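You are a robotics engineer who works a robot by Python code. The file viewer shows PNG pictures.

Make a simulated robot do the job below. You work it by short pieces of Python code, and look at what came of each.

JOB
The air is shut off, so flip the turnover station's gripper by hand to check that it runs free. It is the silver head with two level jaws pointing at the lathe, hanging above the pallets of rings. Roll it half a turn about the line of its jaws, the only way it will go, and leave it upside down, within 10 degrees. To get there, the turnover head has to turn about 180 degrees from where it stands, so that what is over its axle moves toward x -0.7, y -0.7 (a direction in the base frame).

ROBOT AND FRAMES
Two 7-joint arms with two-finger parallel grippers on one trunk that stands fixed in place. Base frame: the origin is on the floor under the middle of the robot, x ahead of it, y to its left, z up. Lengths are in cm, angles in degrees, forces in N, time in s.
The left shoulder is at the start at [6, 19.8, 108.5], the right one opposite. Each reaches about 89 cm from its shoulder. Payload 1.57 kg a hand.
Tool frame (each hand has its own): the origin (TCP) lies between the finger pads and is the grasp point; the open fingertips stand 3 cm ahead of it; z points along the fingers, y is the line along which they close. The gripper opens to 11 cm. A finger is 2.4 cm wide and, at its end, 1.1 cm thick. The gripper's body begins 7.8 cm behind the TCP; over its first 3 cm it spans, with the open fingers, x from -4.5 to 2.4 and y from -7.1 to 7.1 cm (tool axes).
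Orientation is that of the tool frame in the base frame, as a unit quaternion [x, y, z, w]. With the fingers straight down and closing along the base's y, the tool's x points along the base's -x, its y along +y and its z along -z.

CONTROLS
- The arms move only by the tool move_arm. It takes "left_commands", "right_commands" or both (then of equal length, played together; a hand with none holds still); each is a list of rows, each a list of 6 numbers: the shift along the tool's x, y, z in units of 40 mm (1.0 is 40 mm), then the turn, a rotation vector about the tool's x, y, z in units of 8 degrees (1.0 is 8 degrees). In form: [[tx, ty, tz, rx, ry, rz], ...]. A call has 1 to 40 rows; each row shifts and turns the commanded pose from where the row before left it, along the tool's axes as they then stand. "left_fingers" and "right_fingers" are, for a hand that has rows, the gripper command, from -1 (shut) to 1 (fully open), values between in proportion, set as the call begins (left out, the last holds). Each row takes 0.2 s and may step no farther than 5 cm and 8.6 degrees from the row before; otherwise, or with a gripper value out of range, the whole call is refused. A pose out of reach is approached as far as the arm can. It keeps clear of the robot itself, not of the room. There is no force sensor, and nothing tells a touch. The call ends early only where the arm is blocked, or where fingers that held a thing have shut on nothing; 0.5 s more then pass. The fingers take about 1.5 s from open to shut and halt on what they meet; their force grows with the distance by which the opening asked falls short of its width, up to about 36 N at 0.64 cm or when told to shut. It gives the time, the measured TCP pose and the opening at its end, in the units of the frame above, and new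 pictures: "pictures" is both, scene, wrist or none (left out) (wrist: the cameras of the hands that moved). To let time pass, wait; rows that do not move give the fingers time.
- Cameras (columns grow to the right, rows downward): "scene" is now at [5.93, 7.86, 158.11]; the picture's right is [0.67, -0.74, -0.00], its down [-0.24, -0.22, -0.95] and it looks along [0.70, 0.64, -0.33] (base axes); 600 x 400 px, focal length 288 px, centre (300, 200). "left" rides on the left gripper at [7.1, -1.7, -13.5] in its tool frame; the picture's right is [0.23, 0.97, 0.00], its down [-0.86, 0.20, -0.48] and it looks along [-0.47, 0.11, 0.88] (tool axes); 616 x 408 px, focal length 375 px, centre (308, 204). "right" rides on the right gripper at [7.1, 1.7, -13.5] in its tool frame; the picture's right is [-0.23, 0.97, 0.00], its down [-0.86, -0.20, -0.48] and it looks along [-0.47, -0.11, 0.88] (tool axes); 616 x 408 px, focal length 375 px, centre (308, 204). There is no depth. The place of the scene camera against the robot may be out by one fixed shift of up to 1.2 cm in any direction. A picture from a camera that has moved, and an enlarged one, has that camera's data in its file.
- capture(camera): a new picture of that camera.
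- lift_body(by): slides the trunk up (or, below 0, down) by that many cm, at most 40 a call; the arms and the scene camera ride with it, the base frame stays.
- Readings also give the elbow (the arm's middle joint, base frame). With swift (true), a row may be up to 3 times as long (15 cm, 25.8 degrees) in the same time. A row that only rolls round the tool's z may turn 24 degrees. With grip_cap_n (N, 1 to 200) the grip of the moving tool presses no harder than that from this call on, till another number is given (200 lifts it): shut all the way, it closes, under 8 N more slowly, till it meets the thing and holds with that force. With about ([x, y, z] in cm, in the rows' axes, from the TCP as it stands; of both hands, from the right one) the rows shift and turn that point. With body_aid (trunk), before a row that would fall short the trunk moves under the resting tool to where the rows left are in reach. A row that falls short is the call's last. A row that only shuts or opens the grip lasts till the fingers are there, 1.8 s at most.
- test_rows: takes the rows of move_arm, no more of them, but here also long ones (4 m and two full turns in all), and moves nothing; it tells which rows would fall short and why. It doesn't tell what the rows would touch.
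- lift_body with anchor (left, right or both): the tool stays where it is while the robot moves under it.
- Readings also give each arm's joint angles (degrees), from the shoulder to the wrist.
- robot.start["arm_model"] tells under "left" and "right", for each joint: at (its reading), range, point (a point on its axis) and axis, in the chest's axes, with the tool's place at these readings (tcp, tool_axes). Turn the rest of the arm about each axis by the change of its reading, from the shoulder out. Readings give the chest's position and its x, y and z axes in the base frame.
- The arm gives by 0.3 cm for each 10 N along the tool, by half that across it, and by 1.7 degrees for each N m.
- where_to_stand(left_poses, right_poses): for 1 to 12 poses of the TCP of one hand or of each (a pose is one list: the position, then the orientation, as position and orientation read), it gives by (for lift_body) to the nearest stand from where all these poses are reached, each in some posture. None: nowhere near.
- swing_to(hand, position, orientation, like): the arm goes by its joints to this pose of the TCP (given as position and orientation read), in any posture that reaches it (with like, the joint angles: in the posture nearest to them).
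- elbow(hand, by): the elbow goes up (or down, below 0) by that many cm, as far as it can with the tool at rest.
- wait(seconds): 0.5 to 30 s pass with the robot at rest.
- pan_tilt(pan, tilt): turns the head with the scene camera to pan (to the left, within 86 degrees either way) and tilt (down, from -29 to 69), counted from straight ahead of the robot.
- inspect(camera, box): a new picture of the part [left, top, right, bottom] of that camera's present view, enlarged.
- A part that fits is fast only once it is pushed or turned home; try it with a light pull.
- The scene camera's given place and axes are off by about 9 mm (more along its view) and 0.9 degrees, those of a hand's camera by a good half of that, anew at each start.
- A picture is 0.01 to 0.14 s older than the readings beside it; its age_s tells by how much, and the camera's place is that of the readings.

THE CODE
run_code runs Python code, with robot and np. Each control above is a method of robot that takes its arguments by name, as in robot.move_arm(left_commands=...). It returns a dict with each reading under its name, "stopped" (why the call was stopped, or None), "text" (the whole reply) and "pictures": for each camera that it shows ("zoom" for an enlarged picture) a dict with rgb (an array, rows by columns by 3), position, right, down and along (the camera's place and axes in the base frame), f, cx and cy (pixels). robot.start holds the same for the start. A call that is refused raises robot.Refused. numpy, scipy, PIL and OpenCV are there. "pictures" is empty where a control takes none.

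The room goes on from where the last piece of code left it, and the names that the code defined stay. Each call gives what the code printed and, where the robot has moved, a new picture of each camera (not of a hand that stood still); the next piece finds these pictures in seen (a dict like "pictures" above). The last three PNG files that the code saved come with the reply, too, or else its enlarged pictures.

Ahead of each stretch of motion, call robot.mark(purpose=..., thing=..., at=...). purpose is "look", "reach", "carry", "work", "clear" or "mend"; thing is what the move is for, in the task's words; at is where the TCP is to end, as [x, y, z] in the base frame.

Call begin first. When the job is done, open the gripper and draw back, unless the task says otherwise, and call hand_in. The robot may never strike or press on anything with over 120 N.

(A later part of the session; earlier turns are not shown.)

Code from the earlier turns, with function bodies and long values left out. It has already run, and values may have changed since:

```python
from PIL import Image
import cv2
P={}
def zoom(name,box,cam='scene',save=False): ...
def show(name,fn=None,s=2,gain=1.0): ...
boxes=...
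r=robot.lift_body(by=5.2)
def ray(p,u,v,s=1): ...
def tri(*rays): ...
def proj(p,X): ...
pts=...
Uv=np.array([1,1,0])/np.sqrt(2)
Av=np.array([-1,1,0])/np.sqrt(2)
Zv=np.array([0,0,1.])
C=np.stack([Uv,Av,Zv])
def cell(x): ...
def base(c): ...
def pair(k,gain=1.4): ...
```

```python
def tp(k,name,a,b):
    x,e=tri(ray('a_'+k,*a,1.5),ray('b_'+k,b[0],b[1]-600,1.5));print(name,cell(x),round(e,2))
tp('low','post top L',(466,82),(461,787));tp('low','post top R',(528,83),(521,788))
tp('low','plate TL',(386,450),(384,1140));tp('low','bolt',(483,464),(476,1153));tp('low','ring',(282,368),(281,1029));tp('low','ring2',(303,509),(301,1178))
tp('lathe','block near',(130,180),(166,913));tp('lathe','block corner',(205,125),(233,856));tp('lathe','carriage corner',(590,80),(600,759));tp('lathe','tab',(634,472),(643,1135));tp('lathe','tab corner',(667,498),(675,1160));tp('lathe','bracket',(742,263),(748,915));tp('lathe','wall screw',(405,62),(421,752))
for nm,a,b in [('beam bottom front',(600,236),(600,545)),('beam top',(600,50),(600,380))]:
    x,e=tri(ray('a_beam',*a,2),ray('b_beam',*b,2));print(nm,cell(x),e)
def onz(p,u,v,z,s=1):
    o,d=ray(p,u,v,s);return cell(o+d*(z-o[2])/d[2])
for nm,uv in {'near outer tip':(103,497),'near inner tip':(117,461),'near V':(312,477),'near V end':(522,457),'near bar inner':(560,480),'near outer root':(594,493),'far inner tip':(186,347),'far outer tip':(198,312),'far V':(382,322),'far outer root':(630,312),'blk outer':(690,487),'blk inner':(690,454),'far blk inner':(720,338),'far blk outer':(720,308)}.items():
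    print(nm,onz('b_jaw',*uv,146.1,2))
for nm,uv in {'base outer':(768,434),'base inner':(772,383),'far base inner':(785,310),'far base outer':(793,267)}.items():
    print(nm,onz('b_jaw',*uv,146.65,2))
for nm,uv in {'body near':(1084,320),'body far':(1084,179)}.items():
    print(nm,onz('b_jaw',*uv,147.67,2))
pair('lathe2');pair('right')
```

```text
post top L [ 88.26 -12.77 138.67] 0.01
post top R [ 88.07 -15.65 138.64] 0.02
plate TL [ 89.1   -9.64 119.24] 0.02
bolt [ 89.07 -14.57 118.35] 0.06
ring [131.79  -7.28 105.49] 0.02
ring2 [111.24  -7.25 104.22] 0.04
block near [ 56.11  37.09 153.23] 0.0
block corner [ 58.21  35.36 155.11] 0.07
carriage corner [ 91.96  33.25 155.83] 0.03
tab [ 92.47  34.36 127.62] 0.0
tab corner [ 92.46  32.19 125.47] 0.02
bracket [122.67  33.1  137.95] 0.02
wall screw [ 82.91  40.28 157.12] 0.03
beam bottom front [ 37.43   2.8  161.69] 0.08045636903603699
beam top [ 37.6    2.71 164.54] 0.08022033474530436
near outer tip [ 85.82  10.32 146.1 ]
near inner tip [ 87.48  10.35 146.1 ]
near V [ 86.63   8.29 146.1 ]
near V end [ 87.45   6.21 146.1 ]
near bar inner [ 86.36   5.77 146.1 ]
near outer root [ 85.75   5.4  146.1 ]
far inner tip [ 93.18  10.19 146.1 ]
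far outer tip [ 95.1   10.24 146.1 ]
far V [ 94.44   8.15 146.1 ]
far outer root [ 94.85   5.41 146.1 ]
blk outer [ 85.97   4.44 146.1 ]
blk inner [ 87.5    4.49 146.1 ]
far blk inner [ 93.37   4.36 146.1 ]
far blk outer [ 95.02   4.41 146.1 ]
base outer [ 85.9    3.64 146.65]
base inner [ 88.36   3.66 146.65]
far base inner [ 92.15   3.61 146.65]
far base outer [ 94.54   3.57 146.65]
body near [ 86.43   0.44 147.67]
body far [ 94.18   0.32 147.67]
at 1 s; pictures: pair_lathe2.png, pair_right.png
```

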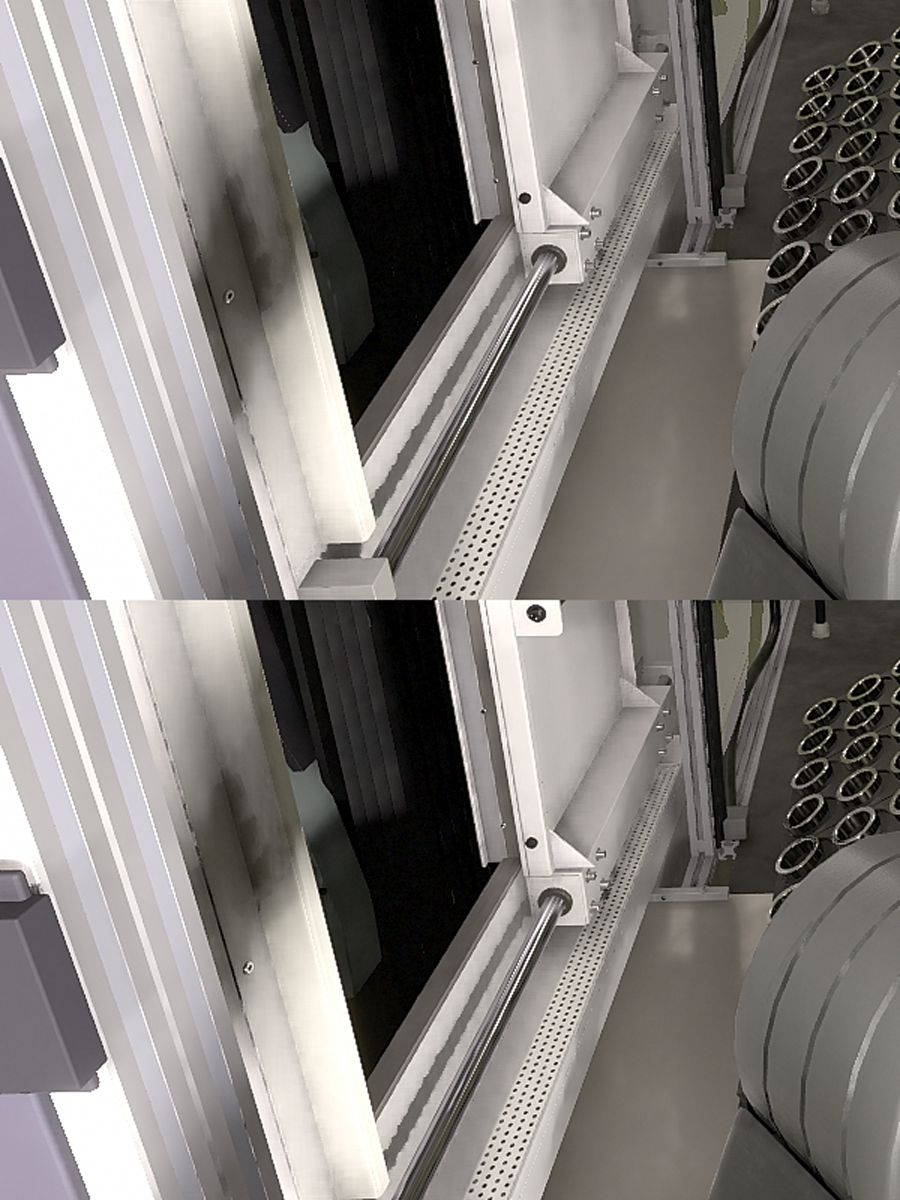

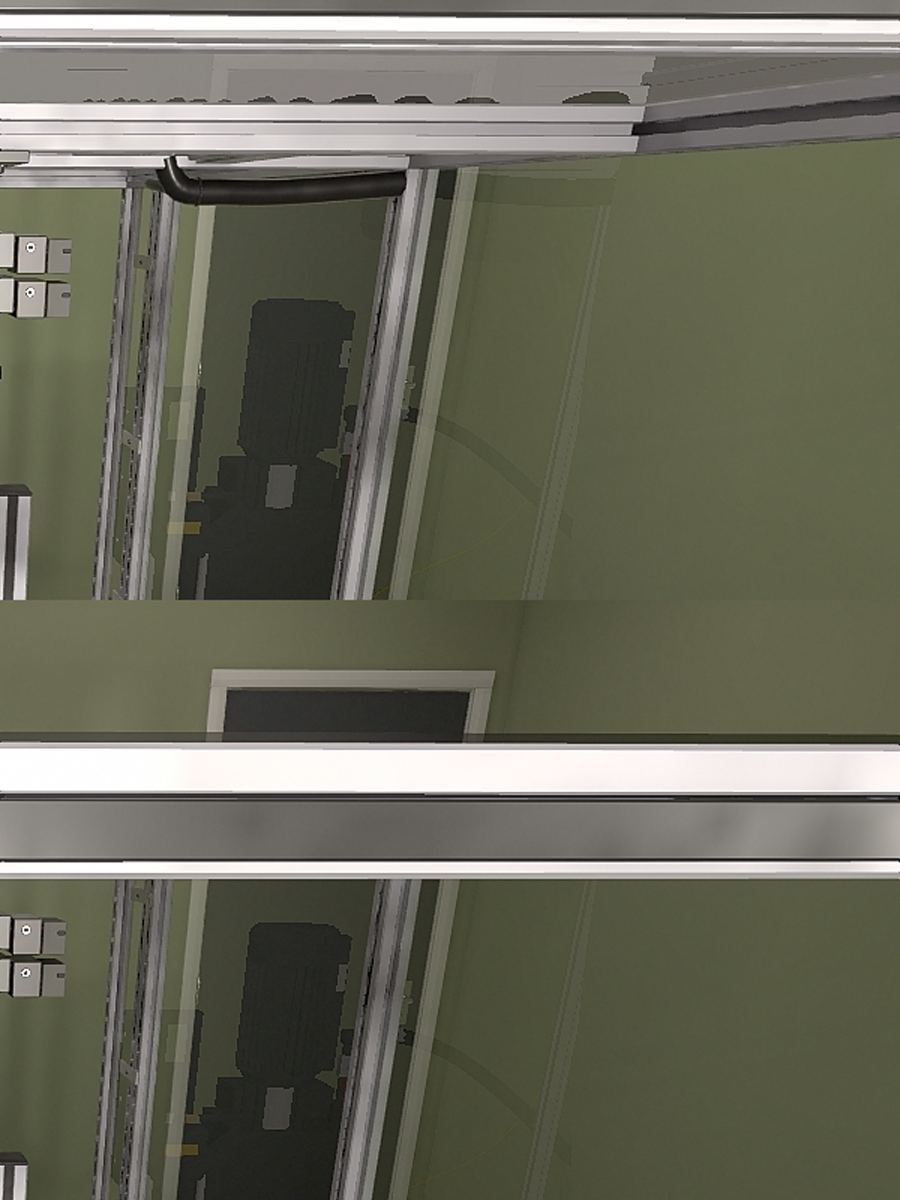

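```python
from scipy.spatial.transform import Rotation as R, Slerp
from scipy.optimize import least_squares
M=robot.start['arm_model']['left']
st=r if 'left_position' in r else None
print(st['left_position'] if st else r.keys())
def fk(q,st,all=False):
    Rm=np.eye(3);t=np.zeros(3);pts=[]
    for i in range(7):
        p=np.array(M['point'][i]);a=np.array(M['axis'][i]);a/=np.linalg.norm(a)
        pts.append(Rm@p+t)
        Ri=R.from_rotvec(a*np.radians(q[i]-M['at'][i])).as_matrix()
        t=t+Rm@(p-Ri@p);Rm=Rm@Ri
    Cc=np.array(st['chest axes']).T;cp=np.array(st['chest position'])
    pos=Cc@(Rm@np.array(M['tcp'])+t)+cp;Rt=Cc@Rm@np.array(M['tool_axes']).T
    if all: return pos,R.from_matrix(Rt),[Cc@x+cp for x in pts]
    return pos,R.from_matrix(Rt)
def ik(pos,rot,q0,st,w=0.01):
    def f(q):
        p,r_=fk(q,st);return np.r_[p-pos,np.degrees((r_.inv()*rot).as_rotvec())*0.5,w*(q-q0)]
    rg=np.array(M['range']);s=least_squares(f,np.clip(q0,rg[:,0]+.1,rg[:,1]-.1),bounds=(rg[:,0],rg[:,1]))
    return s.x,np.linalg.norm(s.fun[:6])
def ori(pitch):
    p=np.radians(pitch);z=Uv*np.cos(p)+Zv*np.sin(p);y=Av;x=np.cross(y,z)
    return R.from_matrix(np.stack([x,y,z],1))
def rows_from(p0,r0,poses):
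    rows=[]
    for p,r_ in poses:
        rows.append([float(v) for v in np.r_[r0.inv().apply(p-p0)/4,np.degrees((r0.inv()*r_).as_rotvec())/8]]);p0,r0=p,r_
    return rows
def cur(st): return np.array(st['left_position'],float),R.from_quat(st['left_orientation'])
q0=np.array(st['left_joint angles']);print(fk(q0,st)[0])
Rw=ori(15);zt=Rw.apply([0,0,1]);xt=Rw.apply([1,0,0]);print(xt,zt)
corner=base([85.8,8.3,146.05])
tip_start=corner+zt*1.3-xt*(1.2+1.0)
pre=tip_start-zt*(3+7.5);print('pre',pre,cell(pre))
p0,r0=cur(st)
N=24;s=np.linspace(0,1,N+1)[1:];s=0.35*s+0.65*(3*s**2-2*s**3)
g=q0.copy();g[5]=-25;g[0]+=30
qe,e=ik(pre,Rw,g,st);print(qe,e)
sl=Slerp([0,1],R.concatenate([r0,Rw]))
lin=[(p0+(pre-p0)*t,sl(t)) for t in s]
d0=p0-fk(q0,st)[0]
jn=[(fk(q0+(qe-q0)*t,st)[0]+d0*(1-t),fk(q0+(qe-q0)*t,st)[1]) for t in s];jn[-1]=(pre,Rw)
for name,path in (('lin',lin),('joint',jn)):
    q=q0.copy();print(name)
    for i,(p,r_) in enumerate(path):
        q,e=ik(p,r_,q,st);a=fk(q,st,True)[2]
        if i%2: print(i,cell(p),q.round(0),round(e,2),'el',cell(a[3]).round(0),'wr',cell(a[5]).round(0))
    rows=rows_from(p0,r0,path);a=np.array(rows);print(np.linalg.norm(a[:,:3],axis=1).max()*4,np.linalg.norm(a[:,3:],axis=1).max()*8)
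    print(robot.test_rows(left_commands=rows)['text'])
```

```text
[54.91, 19.78, 113.62]
[ 54.64  19.87 113.72]
[ 0.18  0.18 -0.97] [0.68 0.68 0.26]
pre [ 48.11  59.85 145.79] [ 76.34   8.3  145.79]
[ 14.11 -16.1  -10.3  108.91  20.72 -34.75 -43.07] 0.05107873664357055
lin
1 [ 53.8  -23.45 114.97] [-32.  23. -30.  81. -11.  77.   7.] 0.0 el [ 30.   3. 141.] wr [ 52. -23. 139.]
3 [ 55.32 -21.31 117.05] [-35.  16. -31.  87. -18.  72.  11.] 0.0 el [ 29.   6. 142.] wr [ 51. -20. 141.]
5 [ 57.26 -18.58 119.7 ] [-38.   7. -32.  93. -28.  67.  17.] 0.01 el [ 28.  11. 143.] wr [ 49. -16. 143.]
7 [ 59.52 -15.39 122.8 ] [-39.  -2. -31.  99. -41.  63.  25.] 0.01 el [ 28.  15. 143.] wr [ 48. -12. 144.]
9 [ 62.   -11.9  126.18] [-38. -11. -28. 104. -55.  59.  34.] 0.01 el [ 27.  20. 142.] wr [ 47.  -7. 144.]
11 [ 64.58  -8.27 129.71] [-35. -18. -25. 109. -69.  54.  42.] 0.01 el [ 26.  23. 140.] wr [ 46.  -4. 144.]
13 [ 67.16  -4.64 133.24] [-31. -23. -24. 112. -83.  49.  51.] 0.01 el [ 25.  26. 139.] wr [ 46.  -0. 144.]
15 [ 69.63  -1.15 136.62] [-28. -26. -26. 114. -99.  43.  63.] 0.01 el [ 24.  27. 139.] wr [ 46.   3. 143.]
17 [ 71.9    2.03 139.71] [ -28.  -27.  -30.  114. -116.   40.   78.] 0.01 el [ 23.  28. 138.] wr [ 48.   5. 141.]
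19 [ 73.84   4.77 142.37] [ -32.  -28.  -36.  113. -133.   40.   91.] 0.01 el [ 24.  28. 138.] wr [ 50.   6. 141.]
21 [ 75.36   6.91 144.44] [ -36.  -28.  -42.  111. -145.   42.  101.] 0.01 el [ 25.  29. 137.] wr [ 51.   8. 140.]
23 [ 76.34   8.3  145.79] [ -39.  -27.  -46.  109. -152.   43.  107.] 0.0 el [ 26.  28. 137.] wr [ 53.   8. 140.]
2.856992959090719 6.156085791499043
every row is in reach
joint
1 [ 54.22 -25.36 113.73] [-28.  25. -28.  79.  -6.  75.   3.] 0.0 el [ 31.   2. 141.] wr [ 54. -23. 138.]
3 [ 56.49 -26.   114.27] [-26.  23. -28.  81.  -4.  68.  -0.] 0.0 el [ 31.   3. 141.] wr [ 55. -21. 138.]
5 [ 59.56 -26.42 115.59] [-23.  19. -27.  83.  -1.  58.  -5.] 0.0 el [ 32.   5. 141.] wr [ 56. -18. 138.]
7 [ 63.34 -26.14 117.93] [-20.  15. -27.  87.   2.  47. -10.] 0.0 el [ 31.   8. 142.] wr [ 57. -14. 138.]
9 [ 67.53 -24.64 121.31] [-18.  11. -27.  90.   6.  35. -15.] 0.0 el [ 31.  10. 142.] wr [ 58. -10. 138.]
11 [ 71.64 -21.58 125.5 ] [-15.   6. -27.  93.   9.  23. -21.] 0.0 el [ 30.  13. 142.] wr [ 58.  -6. 138.]
13 [ 75.1  -16.97 130.1 ] [-14.   1. -28.  97.  10.  10. -25.] 0.0 el [ 29.  15. 142.] wr [ 57.  -3. 139.]
15 [ 77.4  -11.23 134.63] [ -3.  -4. -20. 100.  11.  -2. -28.] 0.09 el [ 27.  17. 142.] wr [ 57.   1. 139.]
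17 [ 78.37  -5.08 138.67] [  3.  -8. -17. 103.  17. -13. -36.] 0.01 el [ 26.  19. 142.] wr [ 56.   4. 139.]
19 [ 78.17   0.66 141.95] [  5. -12. -16. 106.  19. -23. -40.] 0.0 el [ 24.  20. 142.] wr [ 55.   6. 139.]
21 [ 77.29   5.29 144.34] [  7. -15. -15. 108.  20. -30. -43.] 0.0 el [ 23.  21. 142.] wr [ 54.   7. 139.]
23 [ 76.34   8.3  145.79] [  9. -16. -14. 109.  22. -35. -46.] 0.0 el [ 22.  21. 142.] wr [ 53.   8. 140.]
3.842753347827534 6.975832558248054
every row is in reach
at 1 s; pictures: scene
```

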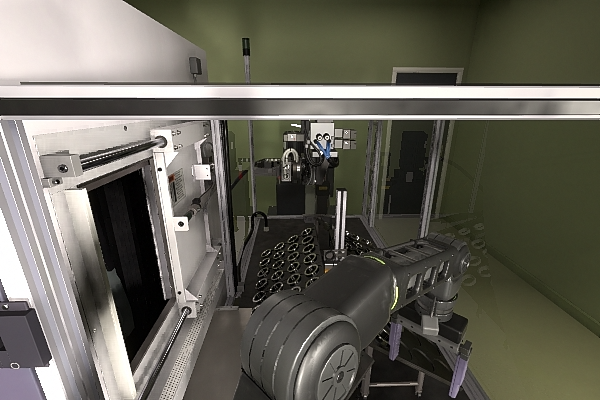

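```python
tp('lathe2','switch corner',(57,371),(98,1090));tp('lathe2','post screw',(229,296),(248,968));tp('lathe2','sw2',(65,340),(106,1062))
def quad(t): return (1-t)**2,2*t*(1-t),t*t
mix=[(lin[i][0]*0.6+jn[i][0]*0.4,jn[i][1]) for i in range(N)]
for name,path in (('mix',mix),):
    q=q0.copy();print(name)
    for i,(p,r_) in enumerate(path):
        q,e=ik(p,r_,q,st);a=fk(q,st,True)[2]
        print(i,cell(p),'tip',cell(p+r_.apply([0,0,3])).round(0),q.round(0),round(e,2),'el',cell(a[3]).round(0),'wr',cell(a[5]).round(0))
    rows=rows_from(p0,r0,path);a=np.array(rows);print(np.linalg.norm(a[:,:3],axis=1).max()*4,np.linalg.norm(a[:,3:],axis=1).max()*8)
    print(robot.test_rows(left_commands=rows))
```

```text
switch corner [ 36.44  29.43 133.97] 0.03
post screw [ 57.11  40.12 120.25] 0.04
sw2 [ 36.42  28.8  135.24] 0.03
mix
0 [ 53.3  -24.58 113.97] tip [ 53. -25. 111.] [-29.  25. -28.  79.  -7.  78.   4.] 0.0 el [ 31.   2. 141.] wr [ 53. -24. 138.]
1 [ 53.97 -24.21 114.47] tip [ 54. -24. 111.] [-29.  23. -28.  80.  -7.  76.   3.] 0.0 el [ 31.   3. 141.] wr [ 53. -22. 139.]
2 [ 54.8  -23.75 115.13] tip [ 55. -24. 112.] [-28.  20. -29.  82.  -7.  72.   1.] 0.0 el [ 31.   4. 141.] wr [ 54. -20. 139.]
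3 [ 55.79 -23.19 115.94] tip [ 56. -24. 113.] [-27.  17. -29.  85.  -6.  69.  -0.] 0.0 el [ 31.   6. 142.] wr [ 54. -18. 140.]
4 [ 56.92 -22.51 116.91] tip [ 57. -23. 114.] [-27.  14. -29.  87.  -6.  65.  -2.] 0.0 el [ 30.   8. 142.] wr [ 54. -16. 140.]
5 [ 58.18 -21.71 118.06] tip [ 59. -23. 115.] [-26.  10. -29.  90.  -5.  61.  -4.] 0.0 el [ 30.  10. 142.] wr [ 55. -13. 140.]
6 [ 59.57 -20.78 119.37] tip [ 60. -22. 117.] [-25.   6. -30.  92.  -5.  56.  -6.] 0.0 el [ 29.  12. 142.] wr [ 55. -10. 141.]
7 [ 61.05 -19.69 120.85] tip [ 62. -21. 118.] [-25.   2. -30.  95.  -4.  51.  -8.] 0.0 el [ 29.  14. 142.] wr [ 55.  -8. 141.]
8 [ 62.61 -18.43 122.47] tip [ 64. -20. 120.] [-24.  -2. -31.  97.  -4.  45. -10.] 0.0 el [ 28.  16. 142.] wr [ 55.  -5. 141.]
9 [ 64.21 -17.   124.23] tip [ 65. -19. 122.] [-24.  -5. -32.  99.  -5.  39. -11.] 0.0 el [ 28.  18. 142.] wr [ 54.  -3. 141.]
10 [ 65.82 -15.38 126.09] tip [ 67. -17. 124.] [-23.  -9. -32. 102.  -6.  33. -12.] 0.0 el [ 27.  20. 142.] wr [ 54.  -0. 141.]
11 [ 67.4  -13.59 128.03] tip [ 69. -15. 126.] [-22. -12. -32. 104.  -7.  27. -12.] 0.0 el [ 26.  21. 141.] wr [ 54.   2. 141.]
12 [ 68.92 -11.65 130.  ] tip [ 71. -14. 129.] [-20. -15. -31. 106. -10.  21. -11.] 0.01 el [ 25.  22. 141.] wr [ 53.   3. 141.]
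13 [ 70.33  -9.57 131.98] tip [ 73. -11. 131.] [-16. -16. -28. 107. -12.  15. -10.] 0.01 el [ 24.  23. 141.] wr [ 53.   5. 140.]
14 [ 71.62  -7.4  133.93] tip [ 74.  -9. 133.] [ -9. -17. -25. 109. -15.   8.  -7.] 0.01 el [ 23.  23. 141.] wr [ 52.   6. 140.]
15 [ 72.74  -5.18 135.82] tip [ 75.  -7. 135.] [ -0. -18. -18. 110. -15.   1.  -6.] 0.02 el [ 22.  22. 142.] wr [ 52.   7. 140.]
16 [ 73.7   -2.97 137.62] tip [ 76.  -4. 137.] [ 10. -18. -11. 110. -11.  -5.  -8.] 0.02 el [ 21.  21. 142.] wr [ 52.   7. 140.]
17 [ 74.48  -0.81 139.3 ] tip [ 77.  -2. 139.] [ 19. -18.  -5. 111.  -6. -10. -12.] 0.02 el [ 21.  20. 143.] wr [ 52.   8. 140.]
18 [ 75.1    1.24 140.83] tip [ 78.   0. 141.] [ 26. -18.  -0. 111.   0. -16. -17.] 0.02 el [ 20.  19. 143.] wr [ 52.   8. 140.]
19 [ 75.57   3.13 142.2 ] tip [ 78.   2. 143.] [ 30. -17.   3. 111.   5. -20. -22.] 0.01 el [ 20.  19. 143.] wr [ 52.   8. 139.]
20 [ 75.9    4.81 143.4 ] tip [ 79.   4. 144.] [ 33. -17.   5. 110.  10. -24. -26.] 0.01 el [ 20.  18. 143.] wr [ 52.   8. 139.]
21 [ 76.13   6.26 144.4 ] tip [ 79.   6. 145.] [ 35. -17.   6. 110.  13. -28. -29.] 0.01 el [ 20.  18. 143.] wr [ 52.   8. 139.]
22 [ 76.27   7.44 145.2 ] tip [ 79.   7. 146.] [ 36. -16.   7. 109.  15. -31. -31.] 0.0 el [ 21.  18. 143.] wr [ 53.   8. 139.]
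23 [ 76.34   8.3  145.79] tip [ 79.   8. 147.] [ 37. -16.   8. 109.  17. -33. -33.] 0.0 el [ 21.  18. 143.] wr [ 53.   8. 140.]
3.200193609646751 6.975832558248054
{'stopped': None, 'text': 'every row is in reach', 'every row is in reach': '', 'pictures': {}}
at 1 s; pictures: scene
```

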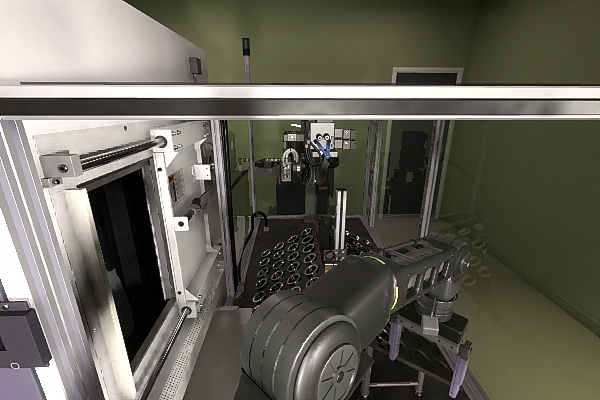

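```python
def onU(p,u,v,U,s=1):
    o,d=ray(p,u,v,s);o=cell(o);d=cell(d);return o+d*(U-o[0])/d[0]
for uv in [(42,245),(215,795)]: print('post edge',onU('s1',*uv,40.5,2),onU('s1',*uv,37.5,2))
for uv in [(72,620),(104,715)]: print('switch',onU('s1',*uv,36.4,2))
AX=np.array([90.4,145.02])
def work_simple(th):
    t=np.radians(th);e=np.array([-np.cos(t),-np.sin(t)]);n=np.array([-np.sin(t),np.cos(t)])
    c=AX+3.9*e+(1.03+1.2)*n
    return base([c[0],8.3,c[1]])-zt*(3-1.0)
tail=[(pre+zt*d,Rw) for d in (2.5,5,7.5)]+[(work_simple(t),Rw) for t in range(0,181,20)]
def sim(path,q,every=1):
    for i,(p,r_) in enumerate(path):
        q,e=ik(p,r_,q,st);a=fk(q,st,True)[2]
        if i%every==0 or i==len(path)-1: print(i,'tip',cell(p+r_.apply([0,0,3])).round(0),q.round(0),round(e,2),'el',cell(a[3]).round(0),'wr',cell(a[5]).round(0))
    return q
q=sim(mix,q0,12);sim(tail,q)
for back in (0,4):
    tgt=pre-zt*back
    qs,e=ik(tgt,Rw,np.array([-70,14,-110,105,0,-33,0.]),st);print('swing',qs,e)
    for t in np.linspace(0,1,11):
        p,r_,a=fk(q0+(qs-q0)*t,st,True);print(round(t,1),cell(p+r_.apply([0,6.6,3])).round(0),cell(p+r_.apply([0,-6.6,3])).round(0),'el',cell(a[3]).round(0))
    sim(tail,qs,3)
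```

```text
post edge [ 40.5   27.72 161.3 ] [ 37.5   25.14 161.49]
post edge [ 40.5   27.48 123.42] [ 37.5   24.93 127.31]
switch [ 36.4   28.62 142.07]
switch [ 36.4   28.78 135.42]
0 tip [ 53. -25. 111.] [-29.  25. -28.  79.  -7.  78.   4.] 0.0 el [ 31.   2. 141.] wr [ 53. -24. 138.]
12 tip [ 71. -14. 129.] [-20. -15. -31. 106. -10.  21. -11.] 0.01 el [ 25.  22. 141.] wr [ 53.   3. 141.]
23 tip [ 79.   8. 147.] [ 37. -16.   8. 109.  17. -33. -33.] 0.0 el [ 21.  18. 143.] wr [ 53.   8. 140.]
0 tip [ 82.   8. 147.] [ 37. -12.   8. 103.  17. -31. -34.] 0.0 el [ 23.  17. 143.] wr [ 55.   8. 140.]
1 tip [ 84.   8. 148.] [ 37.  -8.   8.  97.  18. -30. -35.] 0.0 el [ 25.  17. 143.] wr [ 58.   8. 141.]
2 tip [ 86.   8. 149.] [ 37.  -3.   8.  91.  18. -28. -36.] 0.0 el [ 27.  17. 142.] wr [ 60.   8. 141.]
3 tip [ 87.   8. 148.] [ 38.  -1.   7.  90.  16. -28. -35.] 0.0 el [ 28.  16. 142.] wr [ 61.   8. 140.]
4 tip [ 87.   8. 146.] [ 38.  -2.   7.  93.  14. -31. -32.] 0.0 el [ 28.  17. 142.] wr [ 61.   8. 139.]
5 tip [ 87.   8. 144.] [ 38.  -2.   7.  95.  12. -33. -30.] 0.0 el [ 28.  17. 142.] wr [ 61.   8. 137.]
6 tip [ 87.   8. 143.] [ 38.  -0.   6.  96.  10. -35. -28.] 0.0 el [ 29.  16. 142.] wr [ 61.   8. 136.]
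7 tip [ 88.   8. 142.] [ 39.   2.   6.  95.   9. -36. -26.] 0.0 el [ 30.  16. 141.] wr [ 62.   8. 135.]
8 tip [ 90.   8. 141.] [ 39.   5.   6.  93.   8. -36. -26.] 0.0 el [ 31.  16. 141.] wr [ 63.   8. 134.]
9 tip [ 91.   8. 141.] [ 39.   7.   6.  89.   8. -35. -25.] 0.0 el [ 33.  16. 140.] wr [ 65.   8. 134.]
10 tip [ 93.   8. 141.] [ 39.  10.   6.  85.   8. -34. -26.] 0.0 el [ 34.  16. 140.] wr [ 67.   8. 134.]
11 tip [ 94.   8. 142.] [ 39.  13.   6.  80.   8. -31. -27.] 0.0 el [ 35.  15. 139.] wr [ 68.   8. 135.]
12 tip [ 95.   8. 143.] [ 38.  14.   5.  75.  10. -28. -28.] 0.0 el [ 36.  15. 138.] wr [ 69.   8. 136.]
swing [ -84.05   28.89 -132.7   108.91   -2.46  -29.69   10.71] 0.018824123992432204
0.0 [ 57. -20. 111.] [ 48. -29. 111.] el [ 31.   1. 140.]
0.1 [ 62. -20. 110.] [ 53. -30. 110.] el [ 30.   1. 141.]
0.2 [ 66. -18. 111.] [ 59. -29. 110.] el [ 29.   1. 141.]
0.3 [ 71. -17. 113.] [ 64. -28. 112.] el [ 28.   1. 142.]
0.4 [ 75. -14. 116.] [ 69. -26. 114.] el [ 27.   1. 142.]
0.5 [ 79. -11. 120.] [ 74. -23. 118.] el [ 26.   2. 143.]
0.6 [ 81.  -7. 125.] [ 78. -19. 123.] el [ 24.   2. 143.]
0.7 [ 83.  -2. 130.] [ 80. -15. 129.] el [ 23.   3. 143.]
0.8 [ 83.   3. 136.] [ 81. -10. 135.] el [ 22.   4. 144.]
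0.9 [ 82.   9. 142.] [ 81.  -4. 141.] el [ 21.   5. 144.]
1.0 [ 79.  15. 147.] [ 79.   2. 147.] el [ 20.   6. 144.]
0 tip [ 82.   8. 147.] [ -79.   25. -127.  103.   -1.  -28.    8.] 0.01 el [ 22.   7. 144.] wr [ 55.   8. 140.]
3 tip [ 87.   8. 148.] [ -56.   17. -103.   90.    3.  -26.   -0.] 0.01 el [ 27.   8. 143.] wr [ 61.   8. 140.]
6 tip [ 87.   8. 143.] [-52.  17. -98.  96.   3. -33.   0.] 0.01 el [ 28.   8. 143.] wr [ 61.   8. 136.]
9 tip [ 91.   8. 141.] [-28.  23. -81.  89.   1. -34.   9.] 0.01 el [ 32.   6. 141.] wr [ 65.   8. 134.]
12 tip [ 95.   8. 143.] [-15.  28. -73.  75.  -2. -27.  17.] 0.0 el [ 36.   5. 139.] wr [ 69.   8. 136.]
swing [ -90.39   35.16 -139.39  117.42   -4.34  -31.48   14.35] 0.02368278716510472
0.0 [ 57. -20. 111.] [ 48. -29. 111.] el [ 31.   1. 140.]
0.1 [ 62. -19. 110.] [ 53. -29. 109.] el [ 30.   0. 141.]
0.2 [ 66. -18. 110.] [ 58. -29. 108.] el [ 29.   0. 141.]
0.3 [ 70. -16. 111.] [ 64. -27. 109.] el [ 27.   0. 142.]
0.4 [ 74. -13. 114.] [ 68. -25. 112.] el [ 26.   0. 142.]
0.5 [ 77. -10. 118.] [ 73. -22. 116.] el [ 24.   0. 142.]
0.6 [ 79.  -6. 123.] [ 76. -19. 121.] el [ 23.   1. 143.]
0.7 [ 80.  -2. 129.] [ 78. -14. 127.] el [ 21.   1. 143.]
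0.8 [ 80.   3. 135.] [ 79. -10. 133.] el [ 19.   2. 144.]
0.9 [ 78.   9. 140.] [ 78.  -4. 140.] el [ 18.   3. 144.]
1.0 [ 75.  15. 146.] [ 75.   2. 146.] el [ 16.   4. 144.]
0 tip [ 82.   8. 147.] [ -79.   25. -127.  103.   -1.  -28.    8.] 0.02 el [ 22.   6. 144.] wr [ 55.   8. 140.]
3 tip [ 87.   8. 148.] [ -56.   17. -103.   90.    2.  -26.    0.] 0.01 el [ 27.   8. 143.] wr [ 61.   8. 140.]
6 tip [ 87.   8. 143.] [-52.  17. -98.  96.   2. -33.   1.] 0.01 el [ 28.   8. 143.] wr [ 61.   8. 136.]
9 tip [ 91.   8. 141.] [-28.  23. -81.  89.   0. -34.  10.] 0.01 el [ 32.   6. 141.] wr [ 65.   8. 134.]
12 tip [ 95.   8. 143.] [-15.  28. -73.  75.  -2. -27.  17.] 0.0 el [ 36.   5. 139.] wr [ 69.   8. 136.]
at 1 s; pictures: none, as the robot has not moved
```

```python
rows=rows_from(p0,r0,mix)
robot.mark(purpose='reach',thing="turnover station's gripper",at=[float(v) for v in pre])
st=robot.move_arm(left_commands=rows[:10],left_fingers=-1)
el=cell(st['left_elbow']);print(st['stopped'],el,st['left_joint angles'],cell(st['left_position']))
if st['stopped'] is None and np.linalg.norm(el[:2]-[37.5,27.5])>12 and el[2]>138:
    st=robot.move_arm(left_commands=rows[10:],pictures='both')
    print(st['text']);print(cell(st['left_elbow']),cell(st['left_position']))
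    P['h2']=st['pictures']['left'];P['s2']=st['pictures']['scene']
```

```text
None [ 27.08  18.41 142.07] [-23.0, -6.7, -30.4, 100.1, -6.0, 40.3, -10.6] [ 63.95 -16.67 124.56]
time_s: 7.7
left_position: [47.76, 59.93, 145.97]
left_orientation: [-0.233, 0.562, 0.305, 0.733]
left_opening: 0.0
left_joint angles: [50.6, -17.9, 17.7, 109.6, 13.9, -31.5, -25.8]
left_elbow: [2.9, 25.3, 144.4]
right_position: [54.81, -19.69, 113.68]
right_orientation: [-0.001, 1.0, 0.0, -0.001]
right_opening: 11.01
right_joint angles: [-17.8, 24.7, -11.2, 78.0, -15.4, 80.8, 10.4]
right_elbow: [21.42, -24.9, 140.06]
left joints allow a turn about the tool's z of: [240.0, -320.0]
trunk travel left (down, up): [-58.5, 0.5]
chest position: [0.11, 0.07, 113.6]
chest axes: [[1.0, 0.0, -0.0013], [0.0, 1.0, -0.0004], [0.0013, 0.0004, 1.0]]
head pan, tilt: [42.4, 19.0]
[ 19.94  15.84 144.4 ] [ 76.15   8.61 145.97]
at 8 s; pictures: scene, left
```

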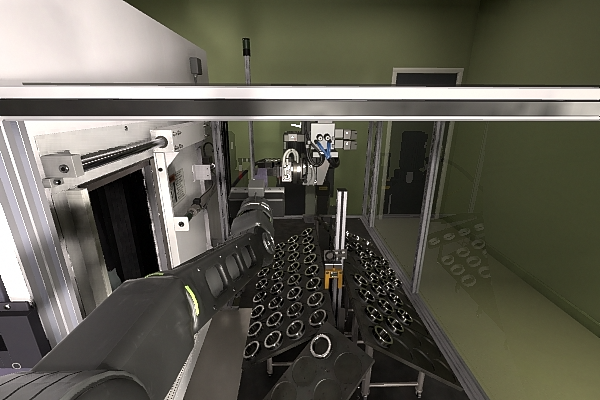

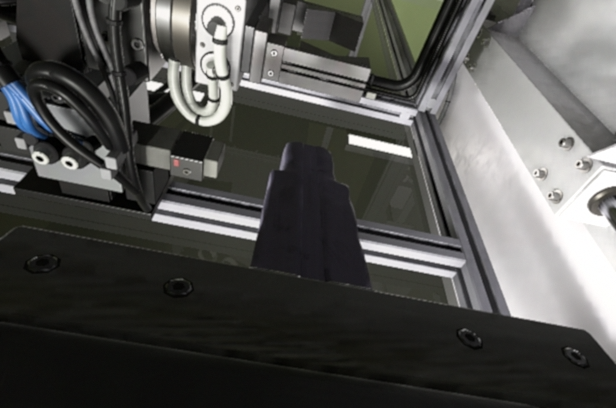

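```python
zoom('h2_jaw',[180,0,400,146],'left');zoom('c_jaw',[240,145,300,185]);zoom('h2_f',[250,120,370,200],'left')
show('h2_jaw',gain=1.4);show('c_jaw',gain=1.6);show('h2_f',gain=2)
pp,rr=cur(st)
for x in(-1.2,1.2):
  for y in(-1.1,1.1):
    X=pp+rr.apply([x,y,3]);print(x,y,cell(X),proj('c_jaw',X)*2,proj('h2_f',X)*2)
for nm,c in {'screw top':[85.7,4.87,145.72],'screw bot':[85.7,4.88,144.47],'tip bot':[85.8,10.32,144.1],'tip top':[85.8,10.3,146.1],'BL':[86.2,2.59,142.92],'MR':[86.23,.79,145.29]}.items(): print(nm,proj('h2_jaw',base(c))*2)
```

```text
-1.2 -1.1 [ 78.74   7.51 147.91] [450.72 460.54] [335.16 709.37]
-1.2 1.1 [ 78.73   9.71 147.91] [268.75 462.31] [778.41 802.1 ]
1.2 -1.1 [ 79.36   7.51 145.59] [462.35 632.9 ] [439.34 245.17]
1.2 1.1 [ 79.35   9.71 145.59] [283.83 634.87] [909.44 350.05]
screw top [432.94 412.27]
screw bot [449.83 294.65]
tip bot [986.22 385.14]
tip top [927.83 560.2 ]
BL [241.15  56.52]
MR [ 50.27 255.61]
at 8 s; pictures: h2_jaw.png, c_jaw.png, h2_f.png
```

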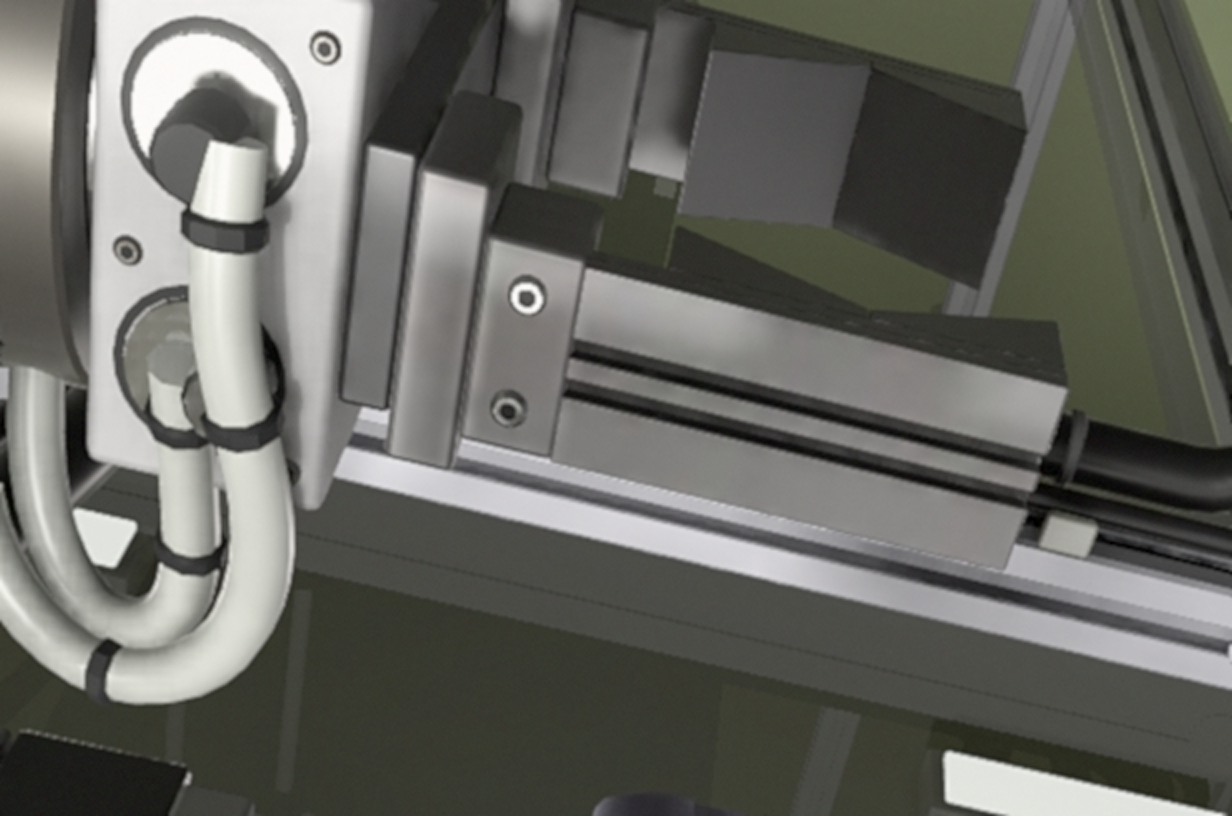

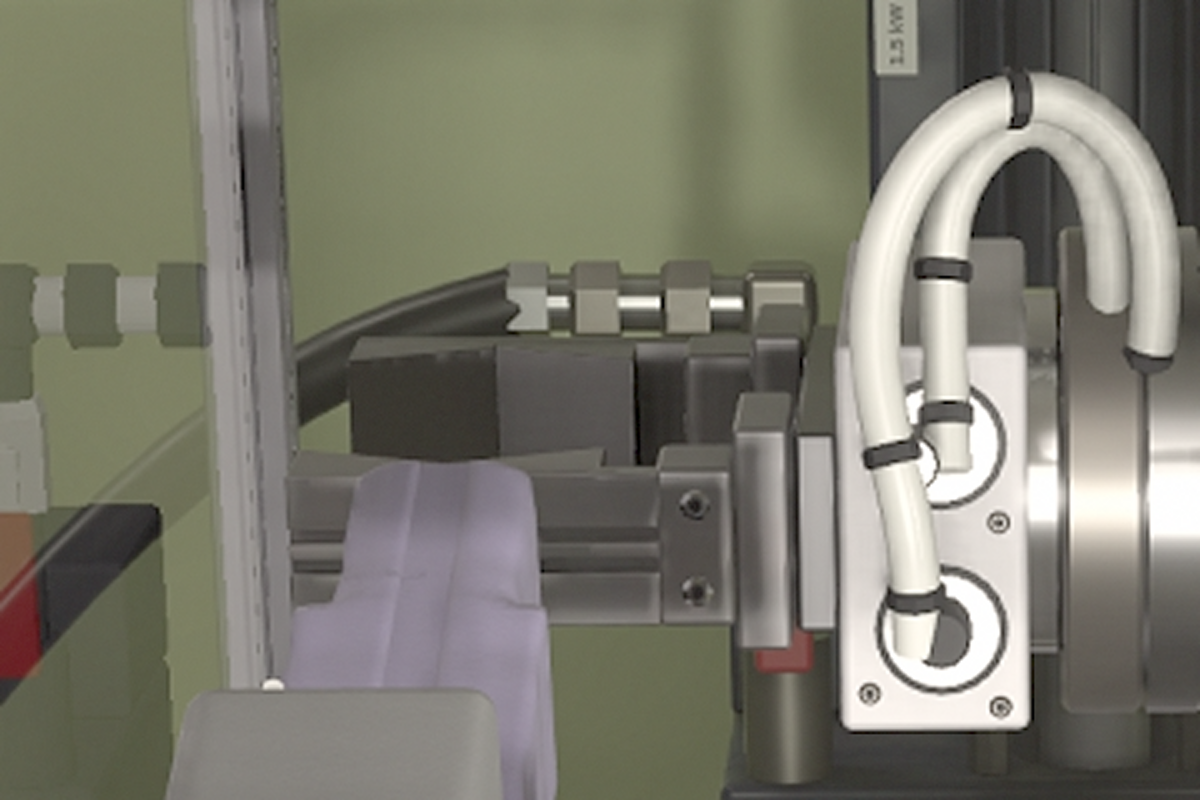

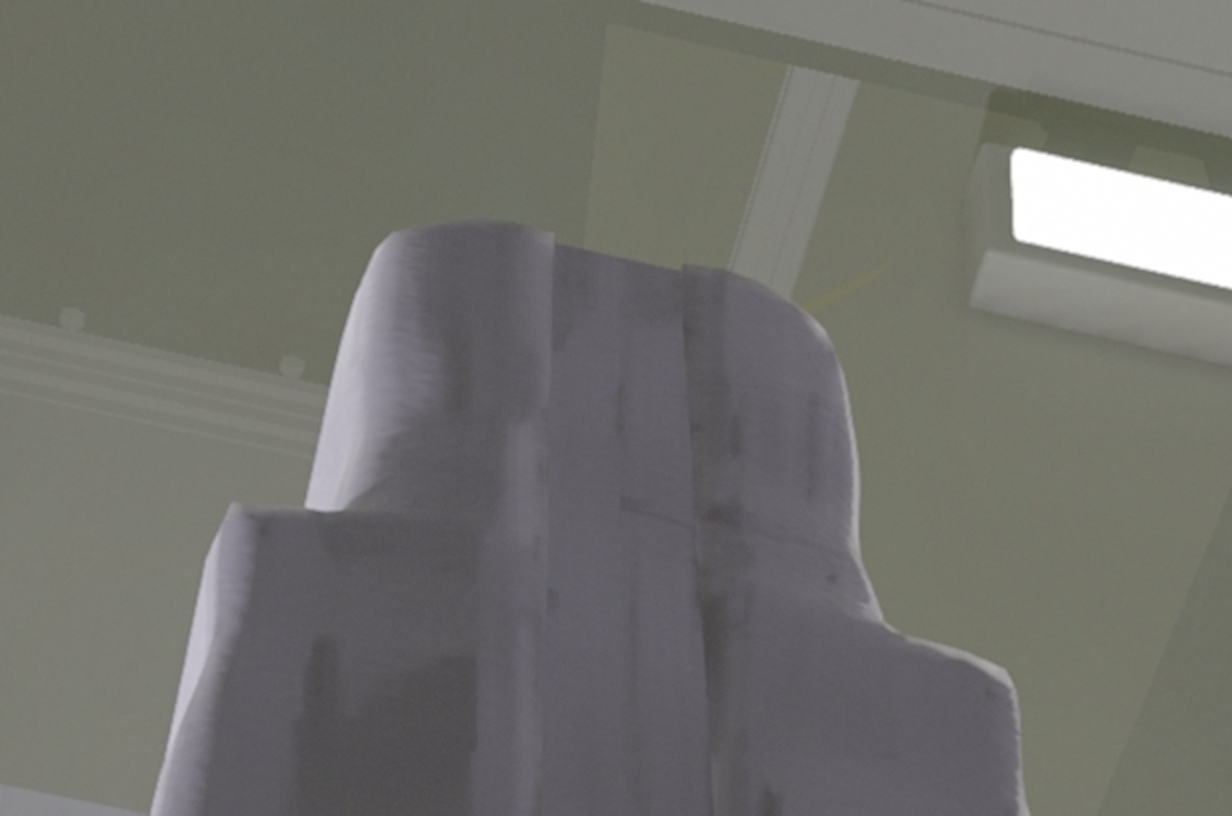

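```python
st2=st
# head model: (r, a, h): r<0 near side ; params
names=['U','A','Z','yaw','th','ro','ri','rv','h','aS','hS','rS','rB','aBL','hBL','aMR','hMR','aV','aBR','hBR']
x0=np.array([90.4,11.3,145.05,0,0,4.6,2.9,3.9,1.02,-5.45,.6,4.7,4.2,-7.7,-2.1,-9.5,.27,-2.05,-9.5,-2.35])
def model(x):
    d=dict(zip(names,x));g=lambda k:d[k]
    L={'st':(-g('rS'),g('aS'),g('hS')),'sb':(-g('rS'),g('aS'),-g('hS')),'tb':(-g('ro'),0,-g('h')),'tt':(-g('ro'),0,g('h')),'BL':(-g('rB'),g('aBL'),g('hBL')),'MR':(-g('rB'),g('aMR'),g('hMR')),'BR':(-g('rB'),g('aBR'),g('hBR')),
    'fib':(g('ri'),0,-g('h')),'fit':(g('ri'),0,g('h')),'fob':(g('ro'),0,-g('h')),'fot':(g('ro'),0,g('h')),'nib':(-g('ri'),0,-g('h')),'nit':(-g('ri'),0,g('h')),'fvb':(g('rv'),g('aV'),-g('h')),'fvt':(g('rv'),g('aV'),g('h')),'nvb':(-g('rv'),g('aV'),-g('h')),'nvt':(-g('rv'),g('aV'),g('h'))}
    Rr=R.from_euler('z',g('yaw'),degrees=True)*R.from_euler('y',-g('th'),degrees=True)
    return {k:base(Rr.apply(v)+x[:3]) for k,v in L.items()}
obs={'h2_jaw':{'st':(508,409),'sb':(526,297),'tb':(1066,386),'tt':(1004,570),'BL':(324,47),'MR':(127,250),'fib':(1026,130),'fit':(978,290),'fob':(1020,92),'nib':(1057,322),'fvb':(870,66),'fvt':(833,226),'nvb':(868,313)},
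'c_jaw':{'st':(694,505),'sb':(697,592),'BL':(869,693),'MR':(998,522),'BR':(1001,707),'tt':(287,478),'fit':(350,362),'fot':(359,338),'fvt':(497,346)},
'b_jaw':{'st':(645,534),'sb':(648,650),'tt':(103,497),'tb':(111,694),'nit':(117,461),'nvt':(312,477),'fit':(186,347),'fot':(198,312),'fvt':(382,322),'MR':(1051,555),'BL':(879,783)},
'a_head':{'st':(407,391),'sb':(408,446),'BL':(513,511),'BR':(593,519),'MR':(592,404),'tb':(163,465),'tt':(159,374),'fit':(197,324),'fot':(203,314)}}
def cproj(k,X,e):
    p=P[k];Rc=np.stack([p['right'],p['down'],p['along']]);c=Rc@(X-p['position'])
    c=R.from_rotvec(np.radians(e[3:])).apply(c-e[:3])
    return np.array([p['cx']+p['f']*c[0]/c[2],p['cy']+p['f']*c[1]/c[2]])*2
pp2,rr2=cur(st2)
def res(v):
    x=v[:len(x0)];es=v[-12:-6];eh=v[-6:];m=model(x);o=[]
    for k,d in obs.items():
        for n,uv in d.items(): o+=list((cproj(k,m[n],eh if k[0]=='h' else es)-uv)/2.5)
    o+=list((cproj('c_jaw',pp2+rr2.apply([-1.15,0,3]),es)-(447,462))/8)
    o+=list((cproj('h2_f',pp2+rr2.apply([1.15,0,3]),eh)-(619,257))/[8,20])
    o+=list(es/[.8,.8,1,.6,.6,.6])+list(eh/[.3,.3,.4,.35,.35,.35])+[x[4]/1.0]
    return np.array(o)
s=least_squares(res,np.r_[x0,np.zeros(12)]);sd=np.sqrt(np.diag(np.linalg.inv(s.jac.T@s.jac)))
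for n,a,b in zip(names,s.x,sd): print(n,round(a,2),round(b,2))
ES=s.x[-12:-6];EH=s.x[-6:];XH=s.x[:len(x0)];print(ES,EH,np.sqrt(np.mean(s.fun**2)),s.fun[-17:])
```

```text
U 90.29 0.21
A 11.37 0.07
Z 145.1 0.1
yaw -0.17 0.31
th 0.03 0.29
ro 4.64 0.08
ri 3.03 0.07
rv 4.01 0.08
h 1.03 0.01
aS -5.44 0.03
hS 0.6 0.01
rS 4.59 0.1
rB 3.92 0.12
aBL -7.73 0.04
hBL -2.2 0.02
aMR -9.53 0.04
hMR 0.2 0.02
aV -2.06 0.02
aBR -9.54 0.05
hBR -2.4 0.04
[-0.35  0.24 -0.12 -0.19  0.47  0.36] [ 0.26  0.2   0.21 -0.01  0.04 -0.04] 0.4762347684101245 [-0.5  -0.06 -0.05  0.04 -0.44  0.3  -0.12 -0.31  0.79  0.6   0.87  0.67  0.51 -0.04  0.12 -0.11  0.03]
at 8 s; pictures: none, as the robot has not moved
```

```python
from scipy.interpolate import PchipInterpolator, CubicSpline
print(cell(fk(np.array(st['left_joint angles']),st)[0]),cell(st['left_position']),np.degrees((Rw.inv()*cur(st)[1]).as_rotvec()))
AX=np.array([90.3,145.1]);AF=8.9;PIT=15
z2=np.array([np.cos(np.radians(PIT)),np.sin(np.radians(PIT))]);x2=np.array([z2[1],-z2[0]])
def en(th):
    t=np.radians(th);return np.array([-np.cos(t),-np.sin(t)]),np.array([-np.sin(t),np.cos(t)])
key=[(0,'L',3.8,1.25),(15,'L',3.8,1.03),(30,'L',3.92,1.03),(50,'L',4.15,1.03),(70,'L',4.5,1.03),(88,'L',4.92,.95),(105,'L',5.35,1.03),(125,'U',3.6,1.03),(145,'U',4.1,1.03),(165,'U',4.4,1.03),(180,'U',4.5,1.03),(190,'U',4.55,1.03)]
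K=[]
for th,w,r_,h in key:
    e,n=en(th);K.append(r_*e+h*n+(-1.2 if w=='L' else 1.2)*x2)
K=np.array(K);print(K);curve=CubicSpline([k[0] for k in key],K)
def jaw(th,ri,sg=1):
    e,n=en(th);return np.array([sg*a*e+b*n for a,b in((ri,1.03),(4.64,1.03),(4.64,-1.03),(ri,-1.03))])
def fing(c): return np.array([c+1.2*x2,c-1.2*x2,c-1.2*x2-11*z2,c+1.2*x2-11*z2])
def sep(a,b):
    best=-1e9
    for p in(a,b):
        for i in range(2):
            d=p[i+1]-p[i];n=np.array([d[1],-d[0]])/np.linalg.norm(d)
            best=max(best,(a@n).min()-(b@n).max(),(b@n).min()-(a@n).max())
    return best
for ri in(3.3,4.0):
  for er in[(0,0),(.4,0),(-.4,0),(0,.4),(0,-.4)]:
    th=0;out=[];mj=0;m2=9
    for t in np.arange(0,180.1,1):
        f=fing(curve(t)+er);t0=th
        while sep(f,jaw(th,ri))<0 and th<250: th+=.25
        if t>0: mj=max(mj,th-t0)
        m2=min(m2,sep(f,jaw(th,3.0,-1)))
        if t%20==0: out.append(round(th))
    print(ri,er,out,mj,round(m2,1))
def tcp_for(c): return base([AX[0]+c[0],AF,AX[1]+c[1]])-3*zt
```

```text
[ 75.9    8.8  146.04] [ 76.15   8.61 145.97] [-0.11 -0.07  0.1 ]
[[-4.11  2.41]
 [-4.25  1.17]
 [-4.22  0.09]
 [-3.77 -1.36]
 [-2.82 -2.72]
 [-1.43 -3.72]
 [ 0.08 -4.28]
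 [ 1.53 -4.7 ]
 [ 3.08 -4.35]
 [ 4.29 -3.29]
 [ 4.81 -2.19]
 [ 4.97 -1.38]]
3.3 (0, 0) [0, 20, 40, 60, 80, 100, 121, 140, 160, 180] 1.25 1.9
3.3 (0.4, 0) [2, 22, 44, 65, 86, 105, 126, 144, 161, 179] 1.5 2.1
3.3 (-0.4, 0) [0, 18, 37, 56, 74, 96, 115, 136, 158, 180] 1.25 1.8
3.3 (0, 0.4) [0, 15, 36, 57, 80, 102, 123, 145, 165, 185] 1.25 1.3
3.3 (0, -0.4) [5, 26, 44, 62, 78, 99, 118, 136, 156, 175] 1.25 2.6
4.0 (0, 0) [0, 20, 40, 60, 80, 100, 118, 140, 160, 180] 1.25 1.9
4.0 (0.4, 0) [2, 22, 42, 65, 86, 105, 124, 144, 161, 179] 1.25 2.1
4.0 (-0.4, 0) [0, 18, 37, 56, 74, 96, 113, 134, 158, 180] 1.25 1.8
4.0 (0, 0.4) [0, 15, 35, 57, 80, 102, 120, 142, 165, 185] 1.5 1.3
4.0 (0, -0.4) [5, 26, 44, 62, 78, 99, 117, 136, 156, 175] 1.25 2.6
at 8 s; pictures: none, as the robot has not moved
```

```python
pc,rc=cur(st);rc=Rw
above=tcp_for(np.array([-4.15,3.05]))
ss=np.linspace(0,1,8)[1:];ss=0.4*ss+0.6*(3*ss**2-2*ss**3)
app=[(pc+(above-pc)*t,Rw) for t in ss]
w1=[(tcp_for(np.array([-4.12,2.7])),Rw)]+[(tcp_for(curve(t)),Rw) for t in (0,5,10,15,20,25)]
rest=[(tcp_for(curve(t)),Rw) for t in range(35,186,10)]
print(robot.test_rows(left_commands=rows_from(pc,rc,app+w1+rest))['text'])
robot.mark(purpose='reach',thing="turnover station's gripper",at=[float(v) for v in above])
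st=robot.move_arm(left_commands=rows_from(pc,rc,app))
print(st['stopped'],cell(st['left_position']),cell(above))
if st['stopped'] is None and np.linalg.norm(cur(st)[0]-above)<0.5:
    robot.mark(purpose='work',thing="turnover station's gripper",at=[float(v) for v in w1[-1][0]])
    st=robot.move_arm(left_commands=rows_from(above,Rw,w1),pictures='both')
    print(st['text']);print(cell(st['left_position']),cell(w1[-1][0]),cell(st['left_elbow']))
    zoom('h3',[150,30,450,230],'left');zoom('d_jaw',[240,145,300,185]);show('h3',gain=1.6);show('d_jaw',gain=1.6)
```

```text
every row is in reach
None [ 83.27   8.75 147.37] [ 83.25   8.9  147.37]
time_s: 11.3
left_position: [52.59, 64.98, 145.0]
left_orientation: [-0.233, 0.559, 0.306, 0.735]
left_opening: 0.0
left_joint angles: [51.2, -4.3, 18.5, 96.6, 11.7, -32.1, -27.9]
left_elbow: [7.49, 30.41, 142.78]
right_position: [54.81, -19.68, 113.68]
right_orientation: [-0.001, 1.0, 0.0, -0.001]
right_opening: 11.01
right_joint angles: [-17.8, 24.7, -11.2, 78.0, -15.4, 80.8, 10.4]
right_elbow: [21.42, -24.9, 140.06]
left joints allow a turn about the tool's z of: [150.0, -200.0]
trunk travel left (down, up): [-58.5, 0.5]
chest position: [0.1, 0.07, 113.59]
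chest axes: [[1.0, 0.0, -0.0012], [0.0, 1.0, -0.0004], [0.0012, 0.0004, 1.0]]
head pan, tilt: [42.4, 19.0]
[ 83.13   8.76 145.  ] [ 83.15   8.9  144.77] [ 26.8   16.21 142.78]
at 11 s; pictures: scene, left, h3.png, d_jaw.png
```

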